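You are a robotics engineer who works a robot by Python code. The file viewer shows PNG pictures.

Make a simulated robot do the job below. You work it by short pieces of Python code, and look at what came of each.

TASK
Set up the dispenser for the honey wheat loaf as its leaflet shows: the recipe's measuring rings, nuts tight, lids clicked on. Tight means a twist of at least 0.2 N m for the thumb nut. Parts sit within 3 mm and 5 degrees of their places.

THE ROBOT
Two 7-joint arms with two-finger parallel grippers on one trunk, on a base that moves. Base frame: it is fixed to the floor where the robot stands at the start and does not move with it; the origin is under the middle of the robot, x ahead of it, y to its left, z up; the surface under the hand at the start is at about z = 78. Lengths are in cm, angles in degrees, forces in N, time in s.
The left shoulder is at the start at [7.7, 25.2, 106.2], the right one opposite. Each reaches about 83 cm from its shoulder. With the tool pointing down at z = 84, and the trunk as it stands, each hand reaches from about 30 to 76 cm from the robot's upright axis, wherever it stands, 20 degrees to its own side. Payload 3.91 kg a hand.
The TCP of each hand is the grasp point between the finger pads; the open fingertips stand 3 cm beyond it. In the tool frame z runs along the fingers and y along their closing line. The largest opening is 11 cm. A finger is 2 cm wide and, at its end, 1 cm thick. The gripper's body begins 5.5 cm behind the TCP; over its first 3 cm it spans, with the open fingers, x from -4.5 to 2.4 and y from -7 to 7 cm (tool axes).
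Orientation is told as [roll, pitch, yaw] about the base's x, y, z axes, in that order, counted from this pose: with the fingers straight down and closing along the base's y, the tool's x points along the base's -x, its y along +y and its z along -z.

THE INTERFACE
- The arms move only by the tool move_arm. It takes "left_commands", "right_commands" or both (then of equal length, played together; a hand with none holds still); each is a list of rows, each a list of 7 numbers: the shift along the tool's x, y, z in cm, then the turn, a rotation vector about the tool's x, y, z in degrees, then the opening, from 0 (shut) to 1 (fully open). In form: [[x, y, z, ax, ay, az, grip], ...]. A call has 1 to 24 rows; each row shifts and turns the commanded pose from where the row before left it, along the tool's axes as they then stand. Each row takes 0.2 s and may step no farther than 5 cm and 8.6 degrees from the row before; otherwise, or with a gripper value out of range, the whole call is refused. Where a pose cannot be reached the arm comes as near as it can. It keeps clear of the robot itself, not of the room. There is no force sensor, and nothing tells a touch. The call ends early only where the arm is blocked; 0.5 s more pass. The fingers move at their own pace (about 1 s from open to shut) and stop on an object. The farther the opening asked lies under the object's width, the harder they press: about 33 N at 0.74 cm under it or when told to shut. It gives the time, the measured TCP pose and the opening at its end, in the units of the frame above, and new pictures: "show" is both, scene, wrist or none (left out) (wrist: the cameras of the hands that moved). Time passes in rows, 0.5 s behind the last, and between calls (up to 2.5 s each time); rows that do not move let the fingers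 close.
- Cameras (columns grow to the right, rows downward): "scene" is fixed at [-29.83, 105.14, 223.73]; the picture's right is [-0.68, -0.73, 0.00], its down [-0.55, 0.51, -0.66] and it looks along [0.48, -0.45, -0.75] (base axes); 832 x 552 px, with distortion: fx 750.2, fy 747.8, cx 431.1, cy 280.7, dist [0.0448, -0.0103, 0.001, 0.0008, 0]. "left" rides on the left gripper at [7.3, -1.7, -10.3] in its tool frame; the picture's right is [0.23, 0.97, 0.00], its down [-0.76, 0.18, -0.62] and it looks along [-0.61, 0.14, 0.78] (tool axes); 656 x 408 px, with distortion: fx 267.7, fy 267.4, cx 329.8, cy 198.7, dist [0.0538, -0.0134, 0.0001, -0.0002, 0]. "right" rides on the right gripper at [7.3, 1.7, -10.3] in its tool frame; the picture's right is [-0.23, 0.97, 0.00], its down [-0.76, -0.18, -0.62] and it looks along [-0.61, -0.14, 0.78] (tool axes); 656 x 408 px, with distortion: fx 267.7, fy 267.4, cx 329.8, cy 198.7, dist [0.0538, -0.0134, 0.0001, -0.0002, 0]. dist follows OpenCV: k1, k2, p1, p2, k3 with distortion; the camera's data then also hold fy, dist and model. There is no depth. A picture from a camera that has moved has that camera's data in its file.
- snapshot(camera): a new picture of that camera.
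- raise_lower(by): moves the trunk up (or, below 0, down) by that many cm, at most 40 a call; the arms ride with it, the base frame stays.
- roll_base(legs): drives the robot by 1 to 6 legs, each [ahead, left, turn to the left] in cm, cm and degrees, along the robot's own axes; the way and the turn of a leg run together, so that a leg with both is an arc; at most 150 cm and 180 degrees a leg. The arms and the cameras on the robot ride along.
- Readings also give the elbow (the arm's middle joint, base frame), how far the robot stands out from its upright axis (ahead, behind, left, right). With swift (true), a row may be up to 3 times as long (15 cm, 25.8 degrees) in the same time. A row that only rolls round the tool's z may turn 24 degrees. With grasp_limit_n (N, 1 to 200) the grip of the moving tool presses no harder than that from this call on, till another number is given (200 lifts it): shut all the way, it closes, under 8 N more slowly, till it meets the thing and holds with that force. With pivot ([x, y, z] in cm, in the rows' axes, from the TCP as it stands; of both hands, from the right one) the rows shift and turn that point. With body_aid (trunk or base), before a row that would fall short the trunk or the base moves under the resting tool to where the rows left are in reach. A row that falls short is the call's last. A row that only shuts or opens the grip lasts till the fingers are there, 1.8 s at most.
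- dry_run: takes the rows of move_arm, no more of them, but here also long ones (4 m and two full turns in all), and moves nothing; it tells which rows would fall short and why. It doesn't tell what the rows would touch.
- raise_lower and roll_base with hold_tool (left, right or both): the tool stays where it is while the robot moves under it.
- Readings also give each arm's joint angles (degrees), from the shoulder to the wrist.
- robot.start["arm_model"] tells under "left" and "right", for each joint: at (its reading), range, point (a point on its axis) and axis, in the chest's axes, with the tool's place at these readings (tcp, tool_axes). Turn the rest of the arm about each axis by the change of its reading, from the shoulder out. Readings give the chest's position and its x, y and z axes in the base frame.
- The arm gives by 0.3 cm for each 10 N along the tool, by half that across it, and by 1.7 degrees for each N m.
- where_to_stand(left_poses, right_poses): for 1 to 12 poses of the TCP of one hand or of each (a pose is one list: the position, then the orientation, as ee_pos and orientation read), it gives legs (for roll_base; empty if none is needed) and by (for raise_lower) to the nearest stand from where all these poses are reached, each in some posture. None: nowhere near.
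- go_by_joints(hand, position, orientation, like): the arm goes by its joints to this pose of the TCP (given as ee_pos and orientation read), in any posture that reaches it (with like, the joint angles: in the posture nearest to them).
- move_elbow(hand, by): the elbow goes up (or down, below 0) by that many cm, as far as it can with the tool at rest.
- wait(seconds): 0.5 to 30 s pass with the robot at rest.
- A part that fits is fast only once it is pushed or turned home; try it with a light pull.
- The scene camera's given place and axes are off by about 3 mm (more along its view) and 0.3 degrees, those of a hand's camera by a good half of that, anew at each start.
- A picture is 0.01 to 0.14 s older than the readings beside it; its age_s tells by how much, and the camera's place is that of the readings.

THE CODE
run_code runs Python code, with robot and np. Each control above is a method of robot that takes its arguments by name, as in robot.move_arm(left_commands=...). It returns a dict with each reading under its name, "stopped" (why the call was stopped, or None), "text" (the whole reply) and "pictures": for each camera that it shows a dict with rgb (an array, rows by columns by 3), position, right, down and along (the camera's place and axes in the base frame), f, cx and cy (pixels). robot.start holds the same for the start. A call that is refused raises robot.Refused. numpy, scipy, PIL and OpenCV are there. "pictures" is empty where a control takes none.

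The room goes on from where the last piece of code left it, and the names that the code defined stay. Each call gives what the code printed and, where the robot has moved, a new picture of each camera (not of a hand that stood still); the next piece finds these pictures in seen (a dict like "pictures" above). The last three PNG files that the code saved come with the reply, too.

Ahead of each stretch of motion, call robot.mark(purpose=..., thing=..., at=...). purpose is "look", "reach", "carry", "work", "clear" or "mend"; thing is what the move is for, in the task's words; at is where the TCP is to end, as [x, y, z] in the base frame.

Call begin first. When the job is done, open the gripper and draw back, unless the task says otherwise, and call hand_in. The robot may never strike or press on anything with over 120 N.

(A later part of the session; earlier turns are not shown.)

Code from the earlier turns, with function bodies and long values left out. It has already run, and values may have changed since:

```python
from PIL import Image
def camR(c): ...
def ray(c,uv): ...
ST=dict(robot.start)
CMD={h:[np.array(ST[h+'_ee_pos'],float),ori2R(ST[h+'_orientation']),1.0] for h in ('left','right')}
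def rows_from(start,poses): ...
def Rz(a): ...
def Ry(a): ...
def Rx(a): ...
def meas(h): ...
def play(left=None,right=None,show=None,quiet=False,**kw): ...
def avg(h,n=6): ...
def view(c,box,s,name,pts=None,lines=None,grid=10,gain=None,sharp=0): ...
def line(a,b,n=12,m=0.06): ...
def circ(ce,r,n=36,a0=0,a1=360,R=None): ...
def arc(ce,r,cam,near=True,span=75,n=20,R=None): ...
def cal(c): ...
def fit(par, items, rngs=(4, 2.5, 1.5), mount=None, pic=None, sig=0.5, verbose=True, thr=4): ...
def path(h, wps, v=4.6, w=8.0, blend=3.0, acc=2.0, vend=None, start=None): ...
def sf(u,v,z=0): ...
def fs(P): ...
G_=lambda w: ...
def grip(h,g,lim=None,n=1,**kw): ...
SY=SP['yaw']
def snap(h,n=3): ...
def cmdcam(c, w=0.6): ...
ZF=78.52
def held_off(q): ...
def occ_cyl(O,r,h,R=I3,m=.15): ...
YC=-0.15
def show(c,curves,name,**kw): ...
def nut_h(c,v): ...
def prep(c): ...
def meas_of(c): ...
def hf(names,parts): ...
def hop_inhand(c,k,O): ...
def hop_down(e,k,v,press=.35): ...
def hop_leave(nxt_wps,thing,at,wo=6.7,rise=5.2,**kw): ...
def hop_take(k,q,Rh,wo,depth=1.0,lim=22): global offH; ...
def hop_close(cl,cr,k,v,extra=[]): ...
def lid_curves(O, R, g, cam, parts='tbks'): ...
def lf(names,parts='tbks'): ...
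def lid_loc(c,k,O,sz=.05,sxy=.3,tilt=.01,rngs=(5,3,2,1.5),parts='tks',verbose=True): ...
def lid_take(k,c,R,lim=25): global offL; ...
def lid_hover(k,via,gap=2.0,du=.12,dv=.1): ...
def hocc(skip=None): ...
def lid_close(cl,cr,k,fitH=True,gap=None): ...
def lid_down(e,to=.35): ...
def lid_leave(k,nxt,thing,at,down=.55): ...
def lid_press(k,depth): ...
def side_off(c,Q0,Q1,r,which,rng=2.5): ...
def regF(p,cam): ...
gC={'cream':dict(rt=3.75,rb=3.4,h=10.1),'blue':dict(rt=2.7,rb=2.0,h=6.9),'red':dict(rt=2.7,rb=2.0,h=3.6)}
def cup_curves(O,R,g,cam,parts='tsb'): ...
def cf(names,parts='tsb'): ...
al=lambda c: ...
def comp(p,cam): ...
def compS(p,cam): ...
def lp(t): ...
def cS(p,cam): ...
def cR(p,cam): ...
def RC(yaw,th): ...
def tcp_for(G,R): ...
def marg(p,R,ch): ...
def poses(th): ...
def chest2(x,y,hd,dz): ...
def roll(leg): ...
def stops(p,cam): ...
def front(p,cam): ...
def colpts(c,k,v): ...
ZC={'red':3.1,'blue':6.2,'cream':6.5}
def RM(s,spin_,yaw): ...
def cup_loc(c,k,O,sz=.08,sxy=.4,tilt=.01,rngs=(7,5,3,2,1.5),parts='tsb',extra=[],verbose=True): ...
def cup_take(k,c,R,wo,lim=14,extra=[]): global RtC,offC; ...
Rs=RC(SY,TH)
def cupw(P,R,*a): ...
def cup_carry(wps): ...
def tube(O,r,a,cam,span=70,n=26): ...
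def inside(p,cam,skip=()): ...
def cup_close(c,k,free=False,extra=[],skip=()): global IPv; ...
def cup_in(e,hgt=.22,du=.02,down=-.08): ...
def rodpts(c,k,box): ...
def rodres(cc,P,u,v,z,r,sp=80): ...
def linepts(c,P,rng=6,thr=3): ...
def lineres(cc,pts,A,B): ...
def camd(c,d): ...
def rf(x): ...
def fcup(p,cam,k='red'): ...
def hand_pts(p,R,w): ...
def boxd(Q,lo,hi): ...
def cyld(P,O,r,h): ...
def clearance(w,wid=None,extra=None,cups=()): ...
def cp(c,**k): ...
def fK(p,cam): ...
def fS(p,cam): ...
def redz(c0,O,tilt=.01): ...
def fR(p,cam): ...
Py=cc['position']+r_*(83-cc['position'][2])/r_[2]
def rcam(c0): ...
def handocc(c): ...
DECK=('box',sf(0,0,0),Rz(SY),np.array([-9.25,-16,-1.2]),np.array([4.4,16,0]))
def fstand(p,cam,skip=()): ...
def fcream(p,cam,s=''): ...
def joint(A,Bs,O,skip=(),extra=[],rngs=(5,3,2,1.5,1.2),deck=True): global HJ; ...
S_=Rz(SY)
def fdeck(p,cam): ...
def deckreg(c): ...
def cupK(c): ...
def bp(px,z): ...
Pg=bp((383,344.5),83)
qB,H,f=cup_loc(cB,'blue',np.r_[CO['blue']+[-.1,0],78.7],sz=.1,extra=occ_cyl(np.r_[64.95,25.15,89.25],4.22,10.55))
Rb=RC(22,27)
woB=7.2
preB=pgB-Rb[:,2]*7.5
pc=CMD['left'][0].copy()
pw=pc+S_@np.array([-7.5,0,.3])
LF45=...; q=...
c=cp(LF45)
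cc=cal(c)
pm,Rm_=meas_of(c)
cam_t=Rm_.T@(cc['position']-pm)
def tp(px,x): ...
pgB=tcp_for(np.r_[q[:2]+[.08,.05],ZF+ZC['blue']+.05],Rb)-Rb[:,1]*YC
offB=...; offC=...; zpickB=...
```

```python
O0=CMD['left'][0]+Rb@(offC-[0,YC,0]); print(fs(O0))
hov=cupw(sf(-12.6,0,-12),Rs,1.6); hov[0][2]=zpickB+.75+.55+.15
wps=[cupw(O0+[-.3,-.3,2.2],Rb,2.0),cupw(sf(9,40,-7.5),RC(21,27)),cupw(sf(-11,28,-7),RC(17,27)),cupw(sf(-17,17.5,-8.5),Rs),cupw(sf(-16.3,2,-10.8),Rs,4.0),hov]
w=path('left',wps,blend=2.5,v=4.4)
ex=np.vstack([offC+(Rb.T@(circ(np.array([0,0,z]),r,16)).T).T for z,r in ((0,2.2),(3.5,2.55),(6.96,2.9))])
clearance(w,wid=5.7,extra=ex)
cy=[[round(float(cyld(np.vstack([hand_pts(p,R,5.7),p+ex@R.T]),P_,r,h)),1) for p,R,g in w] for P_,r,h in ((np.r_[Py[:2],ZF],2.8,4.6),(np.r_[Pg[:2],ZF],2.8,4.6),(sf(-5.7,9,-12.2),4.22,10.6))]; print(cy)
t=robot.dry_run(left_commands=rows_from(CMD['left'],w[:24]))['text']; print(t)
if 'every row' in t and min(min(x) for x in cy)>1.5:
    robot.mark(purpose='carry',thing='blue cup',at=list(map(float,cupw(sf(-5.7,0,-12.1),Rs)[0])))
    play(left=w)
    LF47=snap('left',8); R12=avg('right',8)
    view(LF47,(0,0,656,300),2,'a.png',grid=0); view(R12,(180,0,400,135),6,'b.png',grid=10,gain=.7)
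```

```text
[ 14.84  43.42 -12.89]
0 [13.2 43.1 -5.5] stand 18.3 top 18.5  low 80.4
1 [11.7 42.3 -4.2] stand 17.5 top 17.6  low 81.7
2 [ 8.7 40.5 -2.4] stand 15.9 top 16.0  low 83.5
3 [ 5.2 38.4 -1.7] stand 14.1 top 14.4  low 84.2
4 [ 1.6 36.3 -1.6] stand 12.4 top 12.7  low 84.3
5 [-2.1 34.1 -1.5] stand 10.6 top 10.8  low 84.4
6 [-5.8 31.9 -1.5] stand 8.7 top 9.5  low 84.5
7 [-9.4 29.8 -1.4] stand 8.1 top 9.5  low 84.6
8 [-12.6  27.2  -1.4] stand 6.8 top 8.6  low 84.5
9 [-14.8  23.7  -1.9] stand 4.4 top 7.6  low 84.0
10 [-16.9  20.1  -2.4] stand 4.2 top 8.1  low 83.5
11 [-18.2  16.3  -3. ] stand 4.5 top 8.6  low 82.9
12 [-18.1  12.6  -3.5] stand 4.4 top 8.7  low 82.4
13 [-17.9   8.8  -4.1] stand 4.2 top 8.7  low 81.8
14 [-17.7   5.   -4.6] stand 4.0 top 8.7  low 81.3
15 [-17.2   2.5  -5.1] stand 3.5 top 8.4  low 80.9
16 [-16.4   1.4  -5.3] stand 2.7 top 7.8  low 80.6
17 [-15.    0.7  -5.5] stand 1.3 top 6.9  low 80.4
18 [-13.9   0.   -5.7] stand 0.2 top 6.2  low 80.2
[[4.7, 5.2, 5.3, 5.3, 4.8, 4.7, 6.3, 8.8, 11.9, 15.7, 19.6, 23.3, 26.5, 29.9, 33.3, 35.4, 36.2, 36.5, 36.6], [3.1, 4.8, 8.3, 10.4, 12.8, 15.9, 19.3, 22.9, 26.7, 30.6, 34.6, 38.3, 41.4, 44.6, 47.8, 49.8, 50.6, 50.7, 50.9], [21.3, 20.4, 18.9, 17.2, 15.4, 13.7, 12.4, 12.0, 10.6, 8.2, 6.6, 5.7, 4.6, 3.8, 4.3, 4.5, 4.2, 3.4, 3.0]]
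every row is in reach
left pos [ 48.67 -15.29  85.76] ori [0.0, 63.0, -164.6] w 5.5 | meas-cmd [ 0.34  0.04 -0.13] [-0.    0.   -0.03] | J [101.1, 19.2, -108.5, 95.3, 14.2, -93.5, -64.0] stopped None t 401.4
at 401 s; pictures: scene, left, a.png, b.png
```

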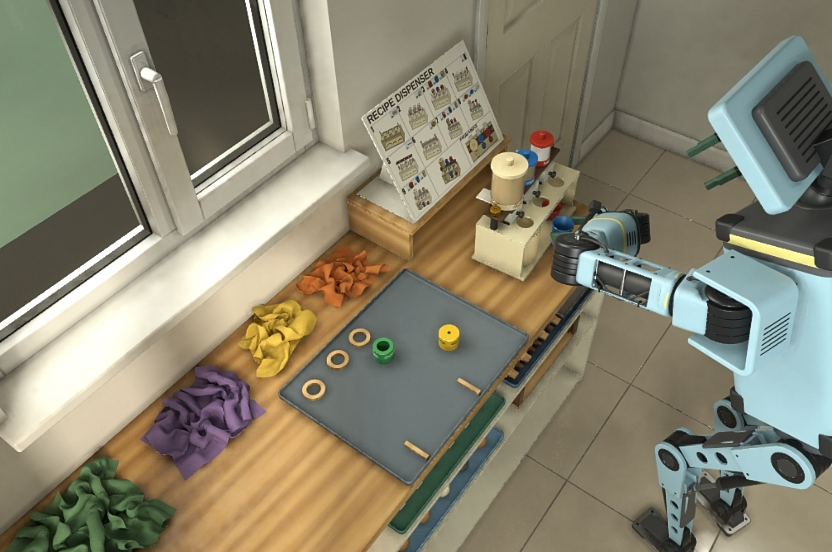

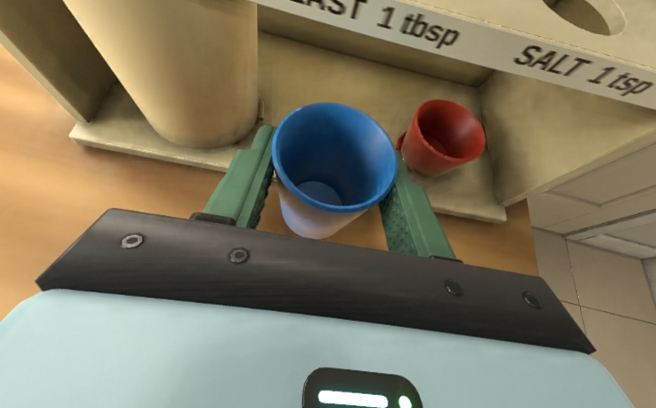

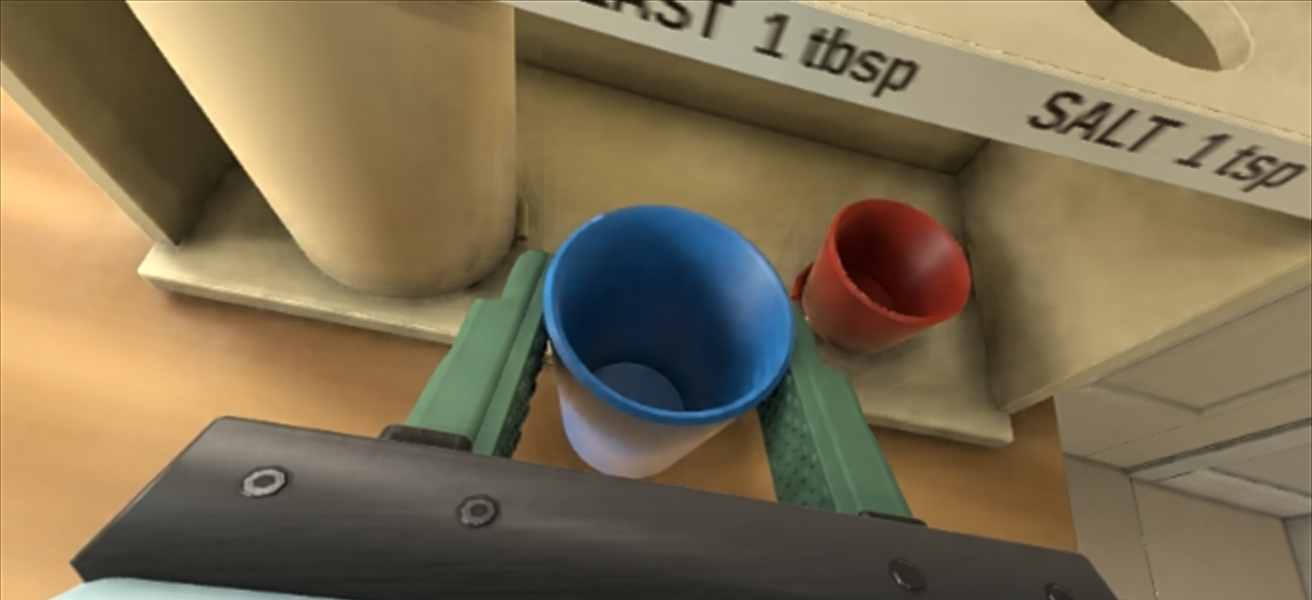

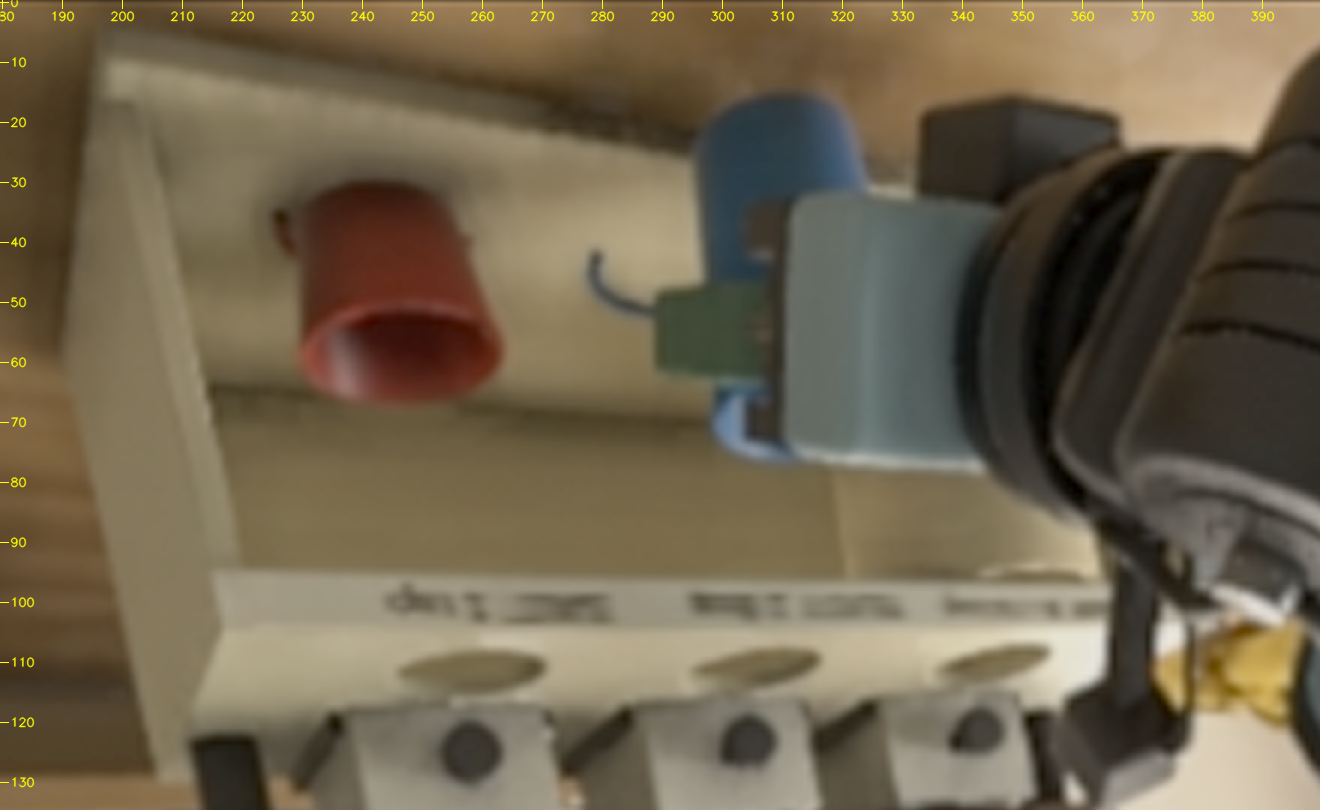

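```python
c0=cp(LF47); c0['occ']=handocc(c0); pm,Rm_=meas_of(c0); q2,H,f=cup_loc(c0,'blue',pm+Rm_@offB,sz=.15,tilt=.5,rngs=(6,4,3,2,1.5)); cc=cal(c0); relB=camR(cc)@(q2-cc['position']); relBt=camR(cc)@(q2+Ry(H['pit'])@Rx(H['rol'])@[0,0,6.96]-cc['position']); print('by arm',fs(q2),'above floor',pm[2]-zpickB-.75)
def cupB(c): c1=cal(c); return c1['position']+camR(c1).T@relB, c1['position']+camR(c1).T@relBt
def fall(p,cam):
    w=15.94; f=p['df']; zf=p['zf']; L=[line(sf(f,w,p['sb']),sf(f,-w,p['sb']),120,.01),line(sf(f,w,0),sf(f,-w,0),120,.01)]
    for k in (0,-1): L+=[arc(sf(-5.7,9*k,0),2.21,cam,True,85,20),arc(sf(-5.7,9*k,0),2.21,cam,False,80,20)]
    L.append(line(sf(p['bf'],16,zf),sf(p['bf'],-16,zf),70,.02))
    for s in (1,-1): L+=[line(sf(p['uw'],s*w,-2.5),sf(p['uw'],s*w,zf+.5),16),line(sf(p['uw'],s*p['wi'],-2.5),sf(p['uw'],s*p['wi'],zf+.5),16)]
    L+=cup_curves(sf(p['ru'],p['rv'],zf),np.eye(3),{**gC['red'],'h':3.57,'rt':2.81,'rs':2.76},cam)
    L+=cup_curves(sf(p['ku'],p['kv'],zf),np.eye(3),gC['cream'],cam,'sb')
    return L
A47=cp(LF47); A47['d']=np.array([.08,.22,-.16,0,-.1,-.13]); A47['occ']=handocc(A47)+occ_cyl(q2+[0,0,6.96],2.9,6.96,m=.3)+[DECK]
PA=dict(df=(-9.36,.04),sb=(-1.37,.02),zf=(-12.28,.1),bf=(-10.42,.15),uw=(-9.3,.15),wi=(15.25,.1),ru=(-5.65,.3),rv=(-8.93,.3),ku=(-5.7,.3),kv=(9,.3))
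H=fit(PA,[(A47,fall)],rngs=(6,4,3,2,1.5),pic=(.3,.2),thr=3); print(A47['d']); Ob,Ot=cupB(A47); print('bottom',fs(Ob),'top',fs(Ot))
show(A47,fall(H,cal(A47)['position']),'a.png',s=2,box=(0,0,656,280),grid=0)
```

```text
x=49.84(0.03) y=-14.91(0.03) z=79.92(0.03) pit=-0.21(0.23) rol=0.11(0.25)
  edges [(66, 0.13)]
by arm [-12.34   0.06 -11.7 ] above floor 0.5700000000000074
df=-9.39(0.02) sb=-1.37(0.01) zf=-12.26(0.05) bf=-10.49(0.04) uw=-9.18(0.04) wi=15.29(0.03) ru=-5.74(0.05) rv=-8.89(0.04) ku=-5.73(0.04) kv=9.06(0.03)
  edges [(315, 0.15)]
[ 0.18  0.23 -0.16 -0.03 -0.14 -0.15]
bottom [-12.61  -0.1  -11.63] top [-12.63  -0.11  -4.67]
at 401 s; pictures: a.png
```

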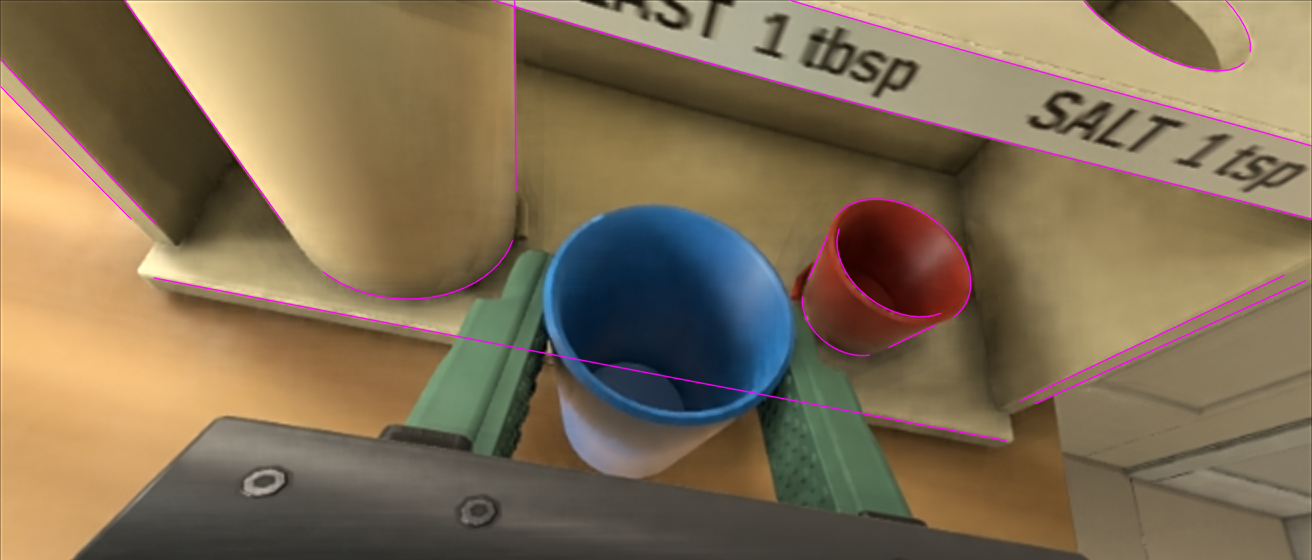

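```python
pc=CMD['left'][0].copy()
play(left=path('left',[(pc+S_@np.array([2.5,.06,-.2]),Rs,0,1.3),(pc+S_@np.array([6.4,.08,-.3]),Rs,0,1.3)],blend=.3,acc=.5,vend=.2))
LF48=snap('left',8); A48=cp(LF48); pm,Rm_=meas_of(A48); print('by arm',fs(pm+Rm_@offB),'above floor',pm[2]-zpickB-.75)
def fdeck2(p,cam):
    w=15.94; f=p['df']; L=[line(sf(f,w,p['sb']),sf(f,-w,p['sb']),140,.01),line(sf(f,w,0),sf(f,-w,0),140,.01)]
    for k in (1,0,-1): L+=[arc(sf(-5.7,9*k,0),p['hr'],cam,True,85,20),arc(sf(-5.7,9*k,-.6),p['hr'],cam,False,45,12),arc(sf(-5.7,9*k,0),p['hr'],cam,False,80,20)]
    L+=cup_curves(sf(-5.74,-8.89,-12.26),np.eye(3),{**gC['red'],'h':3.57,'rt':2.81,'rs':2.76},cam,'ts')
    return L
def deckreg2(c):
    c['occ']=handocc(c); c['d']=A47['d'].copy()
    H=fit(dict(df=(-9.35,.04),sb=(-1.38,.03),hr=(2.21,.02)),[(c,fdeck2)],rngs=(8,5,3,2,1.5),pic=(.3,.2),thr=3); print(c['d']); return H
Hd=deckreg2(A48); Ob,Ot=cupB(A48); print('bottom',fs(Ob),'top',fs(Ot))
show(A48,fdeck2(Hd,cal(A48)['position'])+[circ(Ot-[0,0,.1],2.9,80)],'a.png',s=2,box=(0,0,656,280),grid=0)
```

```text
left pos [ 54.85 -13.66  85.46] ori [-0.1, 63.0, -164.6] w 5.5 | meas-cmd [ 0.37 -0.11 -0.13] [0.04 0.01 0.06] | J [102.3, 19.6, -108.6, 84.5, 15.3, -82.4, -67.3] stopped None t 402.9
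by arm [ -5.87   0.03 -11.88] above floor 0.269999999999996
df=-9.32(0.01) sb=-1.39(0.01) hr=2.22(0.01)
  edges [(230, 0.18)]
[ 0.1   0.21  0.01 -0.02 -0.18 -0.23]
bottom [ -6.19   0.02 -11.95] top [-6.22  0.01 -4.99]
at 403 s; pictures: scene, left, a.png
```

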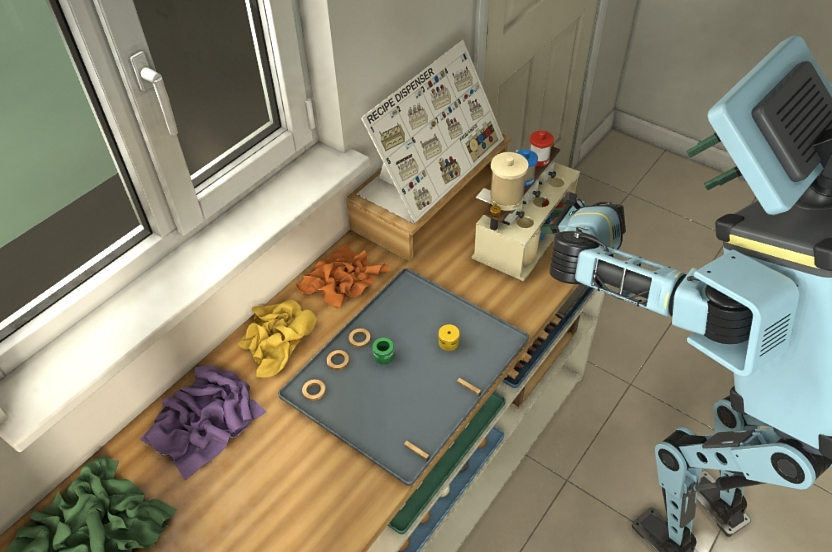

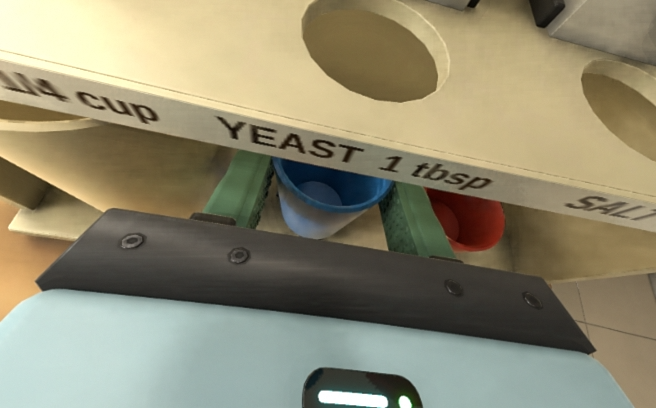

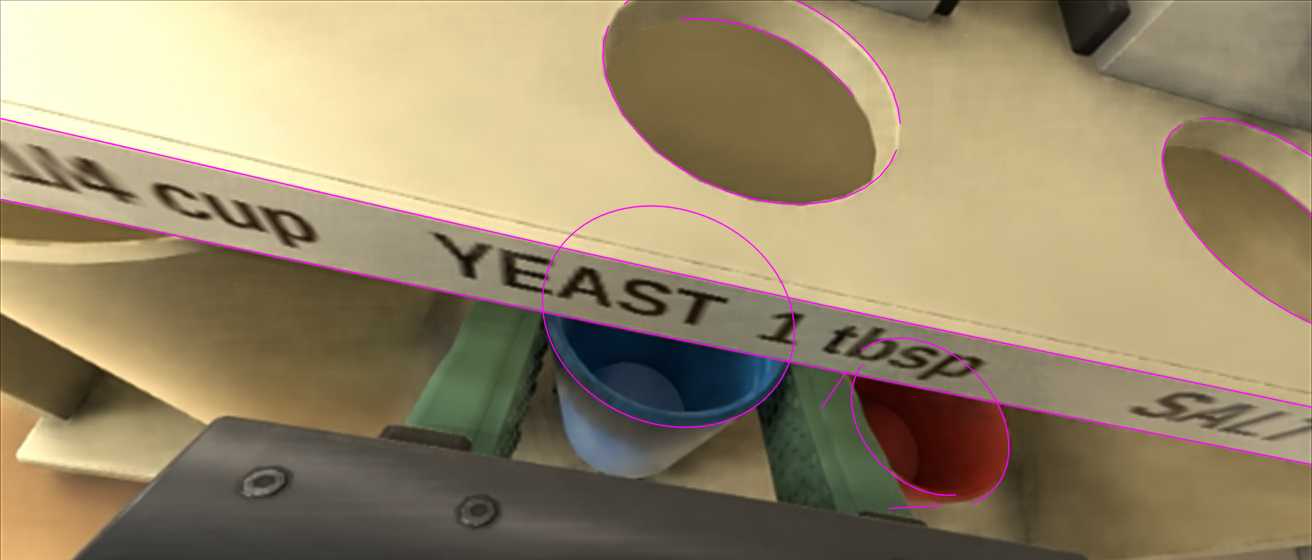

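```python
pc=CMD['left'][0].copy(); pe=pc+S_@np.array([.48,-.02,-.36])
robot.mark(purpose='carry',thing='blue cup',at=list(map(float,pe)))
play(left=path('left',[(pc+S_@np.array([.25,-.01,-.14]),Rs,0,.25),(pc+S_@np.array([.47,-.02,-.19]),Rs,0,.2),(pe,Rs,0,.2)],blend=.05,acc=.4,vend=.15))
LF49=snap('left',8); A49=cp(LF49); pm,Rm_=meas_of(A49); print('by arm',fs(pm+Rm_@offB),'above floor',pm[2]-zpickB-.75)
Hd=deckreg2(A49); Ob,Ot=cupB(A49); print('bottom',fs(Ob),'top',fs(Ot))
show(A49,fdeck2(Hd,cal(A49)['position'])+[circ(Ot-[0,0,.1],2.9,80)],'a.png',s=2,box=(0,0,656,280),grid=0)
```

```text
left pos [ 55.23 -13.46  85.24] ori [-0.1, 63.0, -164.6] w 5.5 | meas-cmd [ 0.28 -0.02  0.01] [0.04 0.01 0.06] | J [102.0, 19.3, -108.6, 83.1, 15.0, -81.4, -67.4] stopped None t 404.0
by arm [ -5.45   0.13 -12.1 ] above floor 0.04999999999999716
df=-9.32(0.01) sb=-1.40(0.01) hr=2.22(0.01)
  edges [(214, 0.22)]
[ 0.21  0.19 -0.13  0.06 -0.21 -0.23]
bottom [ -5.68  -0.07 -12.25] top [-5.72 -0.08 -5.29]
at 404 s; pictures: scene, left, a.png
```

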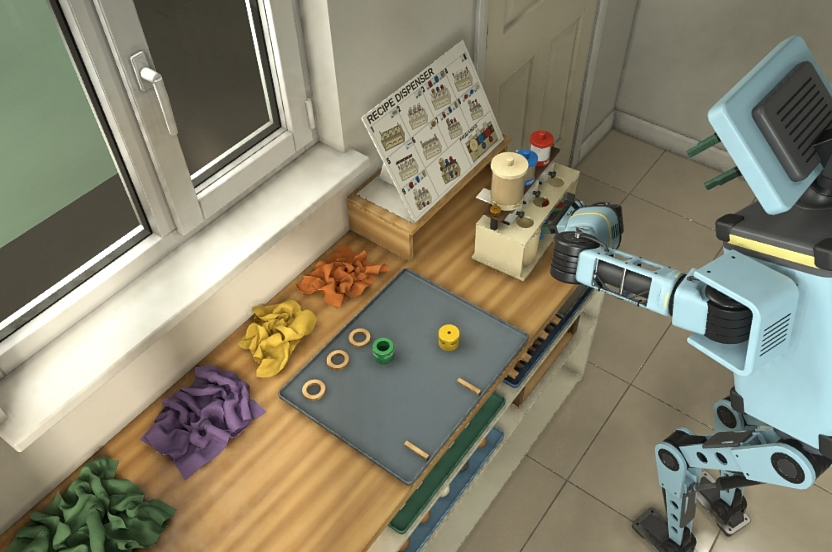

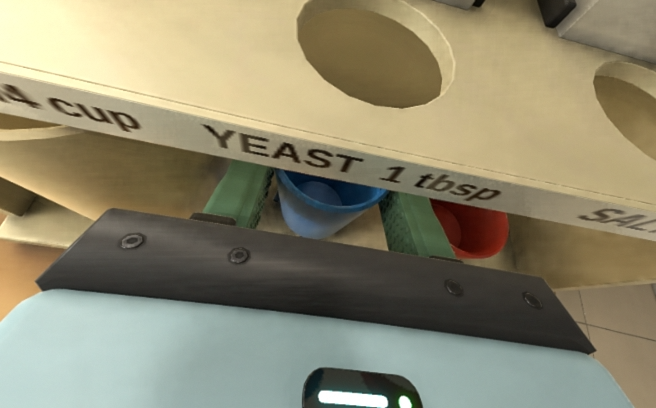

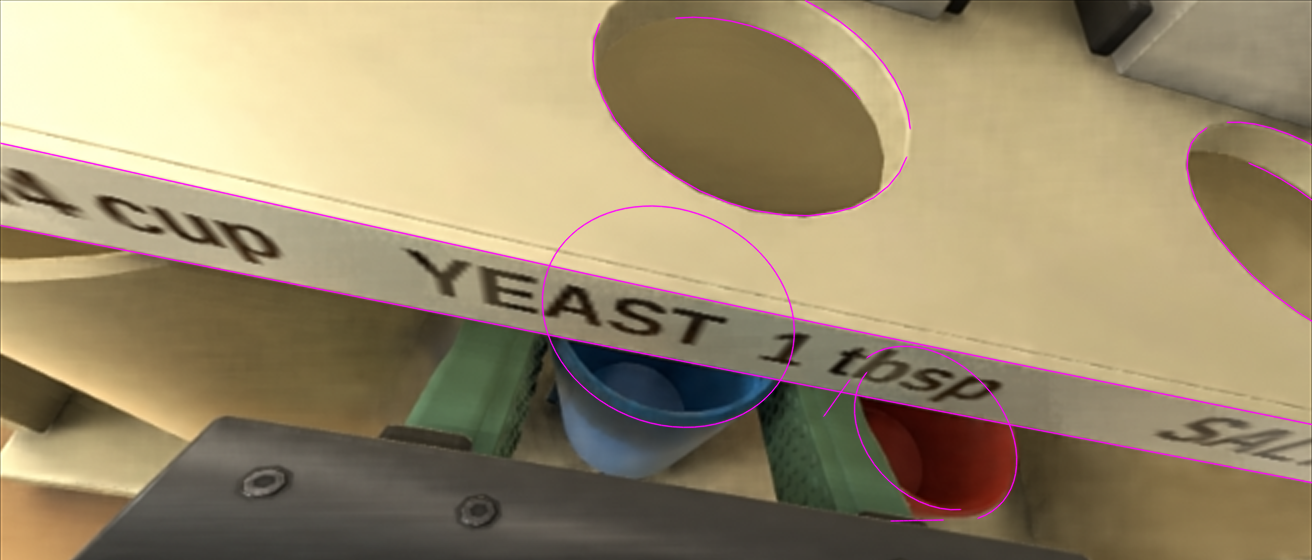

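```python
pc=CMD['left'][0].copy(); p1=pc+S_@np.array([0,0,.1]); pw=pc+S_@np.array([-8,0,.5])
robot.mark(purpose='clear',thing='blue cup',at=list(map(float,pw)))
play(left=[(p1,Rs,G_(6.25))]*3)
if ST['left_width']>6.05:
    play(left=path('left',[(p1+S_@np.array([-4,0,.05]),Rs,G_(6.25),1.5),(pw,Rs,G_(6.25),2.4)],blend=.8,acc=1.0))
    LF50=snap('left',8); A50=cp(LF50); A50['d']=A47['d'].copy(); A50['occ']=handocc(A50)+[DECK]
    def fall3(p,cam): return fall(p,cam)+cup_curves(sf(p['bu'],p['bv'],p['zf']),Rz(SY)@Ry(p['pit'])@Rx(p['rol']),gC['blue'],cam)
    P3=dict(PA); P3.update(bu=(-5.7,.3),bv=(0,.3),pit=(0,2),rol=(0,2))
    H=fit(P3,[(A50,fall3)],rngs=(6,4,3,2,1.5),pic=(.3,.2),thr=3); print(A50['d'])
    show(A50,fall3(H,cal(A50)['position']),'a.png',s=2,box=(0,0,656,280),grid=0); view(LF50,(60,0,520,200),3,'b.png',grid=0,gain=.8)
```

```text
left pos [ 55.26 -13.54  85.1 ] ori [-0.1, 63.0, -164.6] w 6.22 | meas-cmd [ 0.31 -0.1  -0.23] [0.04 0.01 0.06] | J [102.1, 19.4, -108.5, 83.2, 15.1, -81.5, -67.5] stopped None t 404.7
left pos [ 47.45 -15.53  85.71] ori [0.1, 63.1, -164.4] w 6.22 | meas-cmd [ 0.21  0.04 -0.02] [-0.02 -0.11  0.08] | J [101.3, 18.9, -109.5, 97.2, 14.4, -95.4, -62.5] stopped None t 406.3
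df=-9.38(0.02) sb=-1.37(0.01) zf=-12.24(0.03) bf=-10.53(0.04) uw=-9.18(0.04) wi=15.30(0.02) ru=-5.77(0.05) rv=-8.90(0.03) ku=-5.73(0.05) kv=9.05(0.03) bu=-5.73(0.05) bv=0.00(0.03) pit=-0.57(0.24) rol=-0.10(0.25)
  edges [(417, 0.16)]
[ 0.17  0.22 -0.17 -0.03 -0.12 -0.16]
at 406 s; pictures: scene, left, a.png, b.png
```

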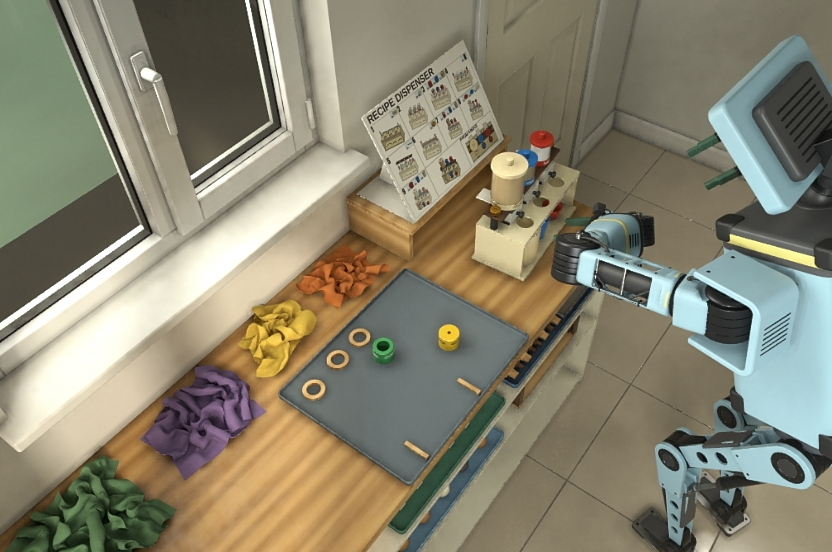

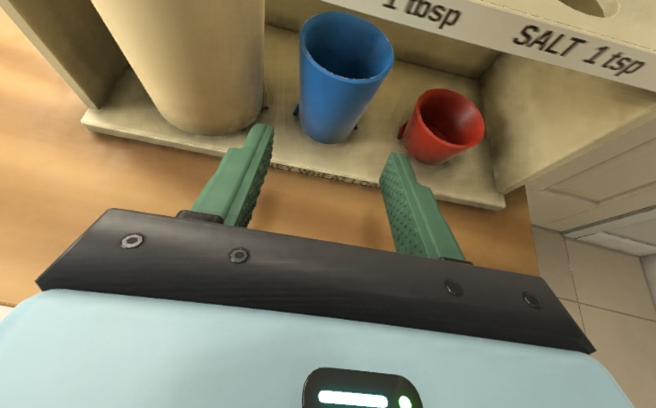

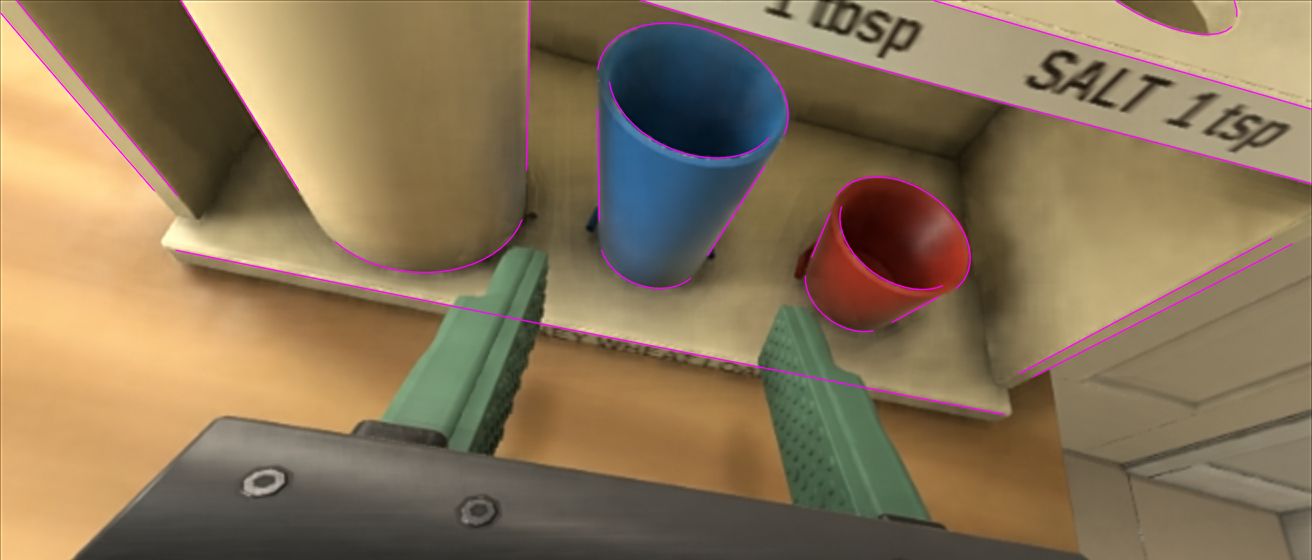

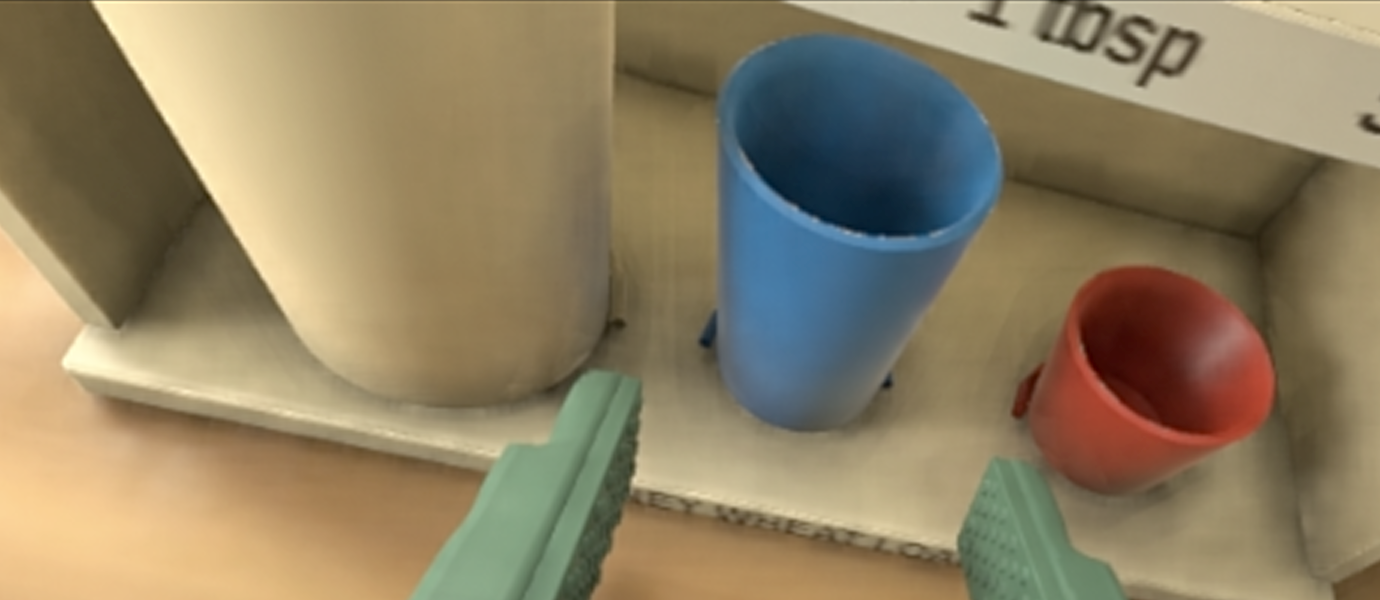

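```python
for (u,v,z,yaw,th) in ((-22,10,14,0,5),(-21,8,12,5,8),(-20,6,10,SY,12)):
    Rf=RC(yaw,th); wF=path('left',[(sf(-18,1.5,-2),RC(SY,24),1.0),(sf(u,v,z),Rf,1.0)],blend=2.5,v=4.4)
    print(len(wF),sf(u,v,z),robot.dry_run(left_commands=rows_from(CMD['left'],wF))['text'][:300])
Rf=RC(0,5); wF=path('left',[(sf(-18,1.5,-2),RC(SY,24),1.0),(sf(-22,10,14),Rf,1.0)],blend=2.5,v=4.4); clearance(wF)
```

```text
7 [ 37.88  -7.89 105.63] every row is in reach
7 [ 39.38  -9.56 103.63] every row is in reach
6 [ 40.87 -11.22 101.63] every row is in reach
0 [-16.2   0.6  -4.4] stand 3.5 top 8.9  low 85.0
1 [-18.    1.8  -1.4] stand 5.2 top 9.4  low 88.1
2 [-19.    3.7   2.2] stand 6.3 top 9.9  low 91.3
3 [-20.    5.7   5.9] stand 8.1 top 10.5  low 94.5
4 [-20.9   7.6   9.5] stand 10.8 top 11.1  low 97.6
5 [-21.6   9.2  12.5] stand 13.6 top 11.6  low 100.3
6 [-22.  10.  14.] stand 15.0 top 11.8  low 101.6
at 406 s; pictures: scene
```

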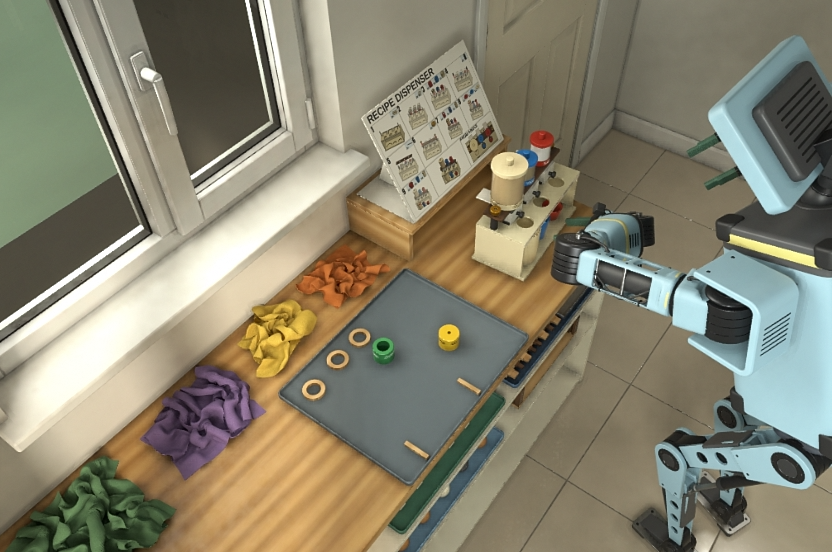

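```python
robot.mark(purpose='clear',thing='dispenser',at=list(map(float,sf(-22,10,14))))
play(left=wF)
LF51=snap('left',8); R13=avg('right',8); SF=avg('scene',8)
view(LF51,(130,0,600,260),3,'a.png',grid=0,sharp=.4)
im=view(R13,(150,0,480,260),4,None,grid=0,gain=.75,sharp=.4); Image.fromarray(im[::-1,::-1].copy()).save('b.png')
view(SF,(350,30,610,290),5,'c.png',grid=0,sharp=.4)
```

```text
left pos [ 38.18  -7.95 105.64] ori [-1.2, 85.0, 178.8] w 11.01 | meas-cmd [ 0.3  -0.06  0.01] [ 0.1 -0.  -0. ] | J [122.8, 39.7, -117.1, 142.1, -2.0, -109.4, -68.9] stopped None t 408.2
at 408 s; pictures: scene, left, a.png, b.png, c.png
```

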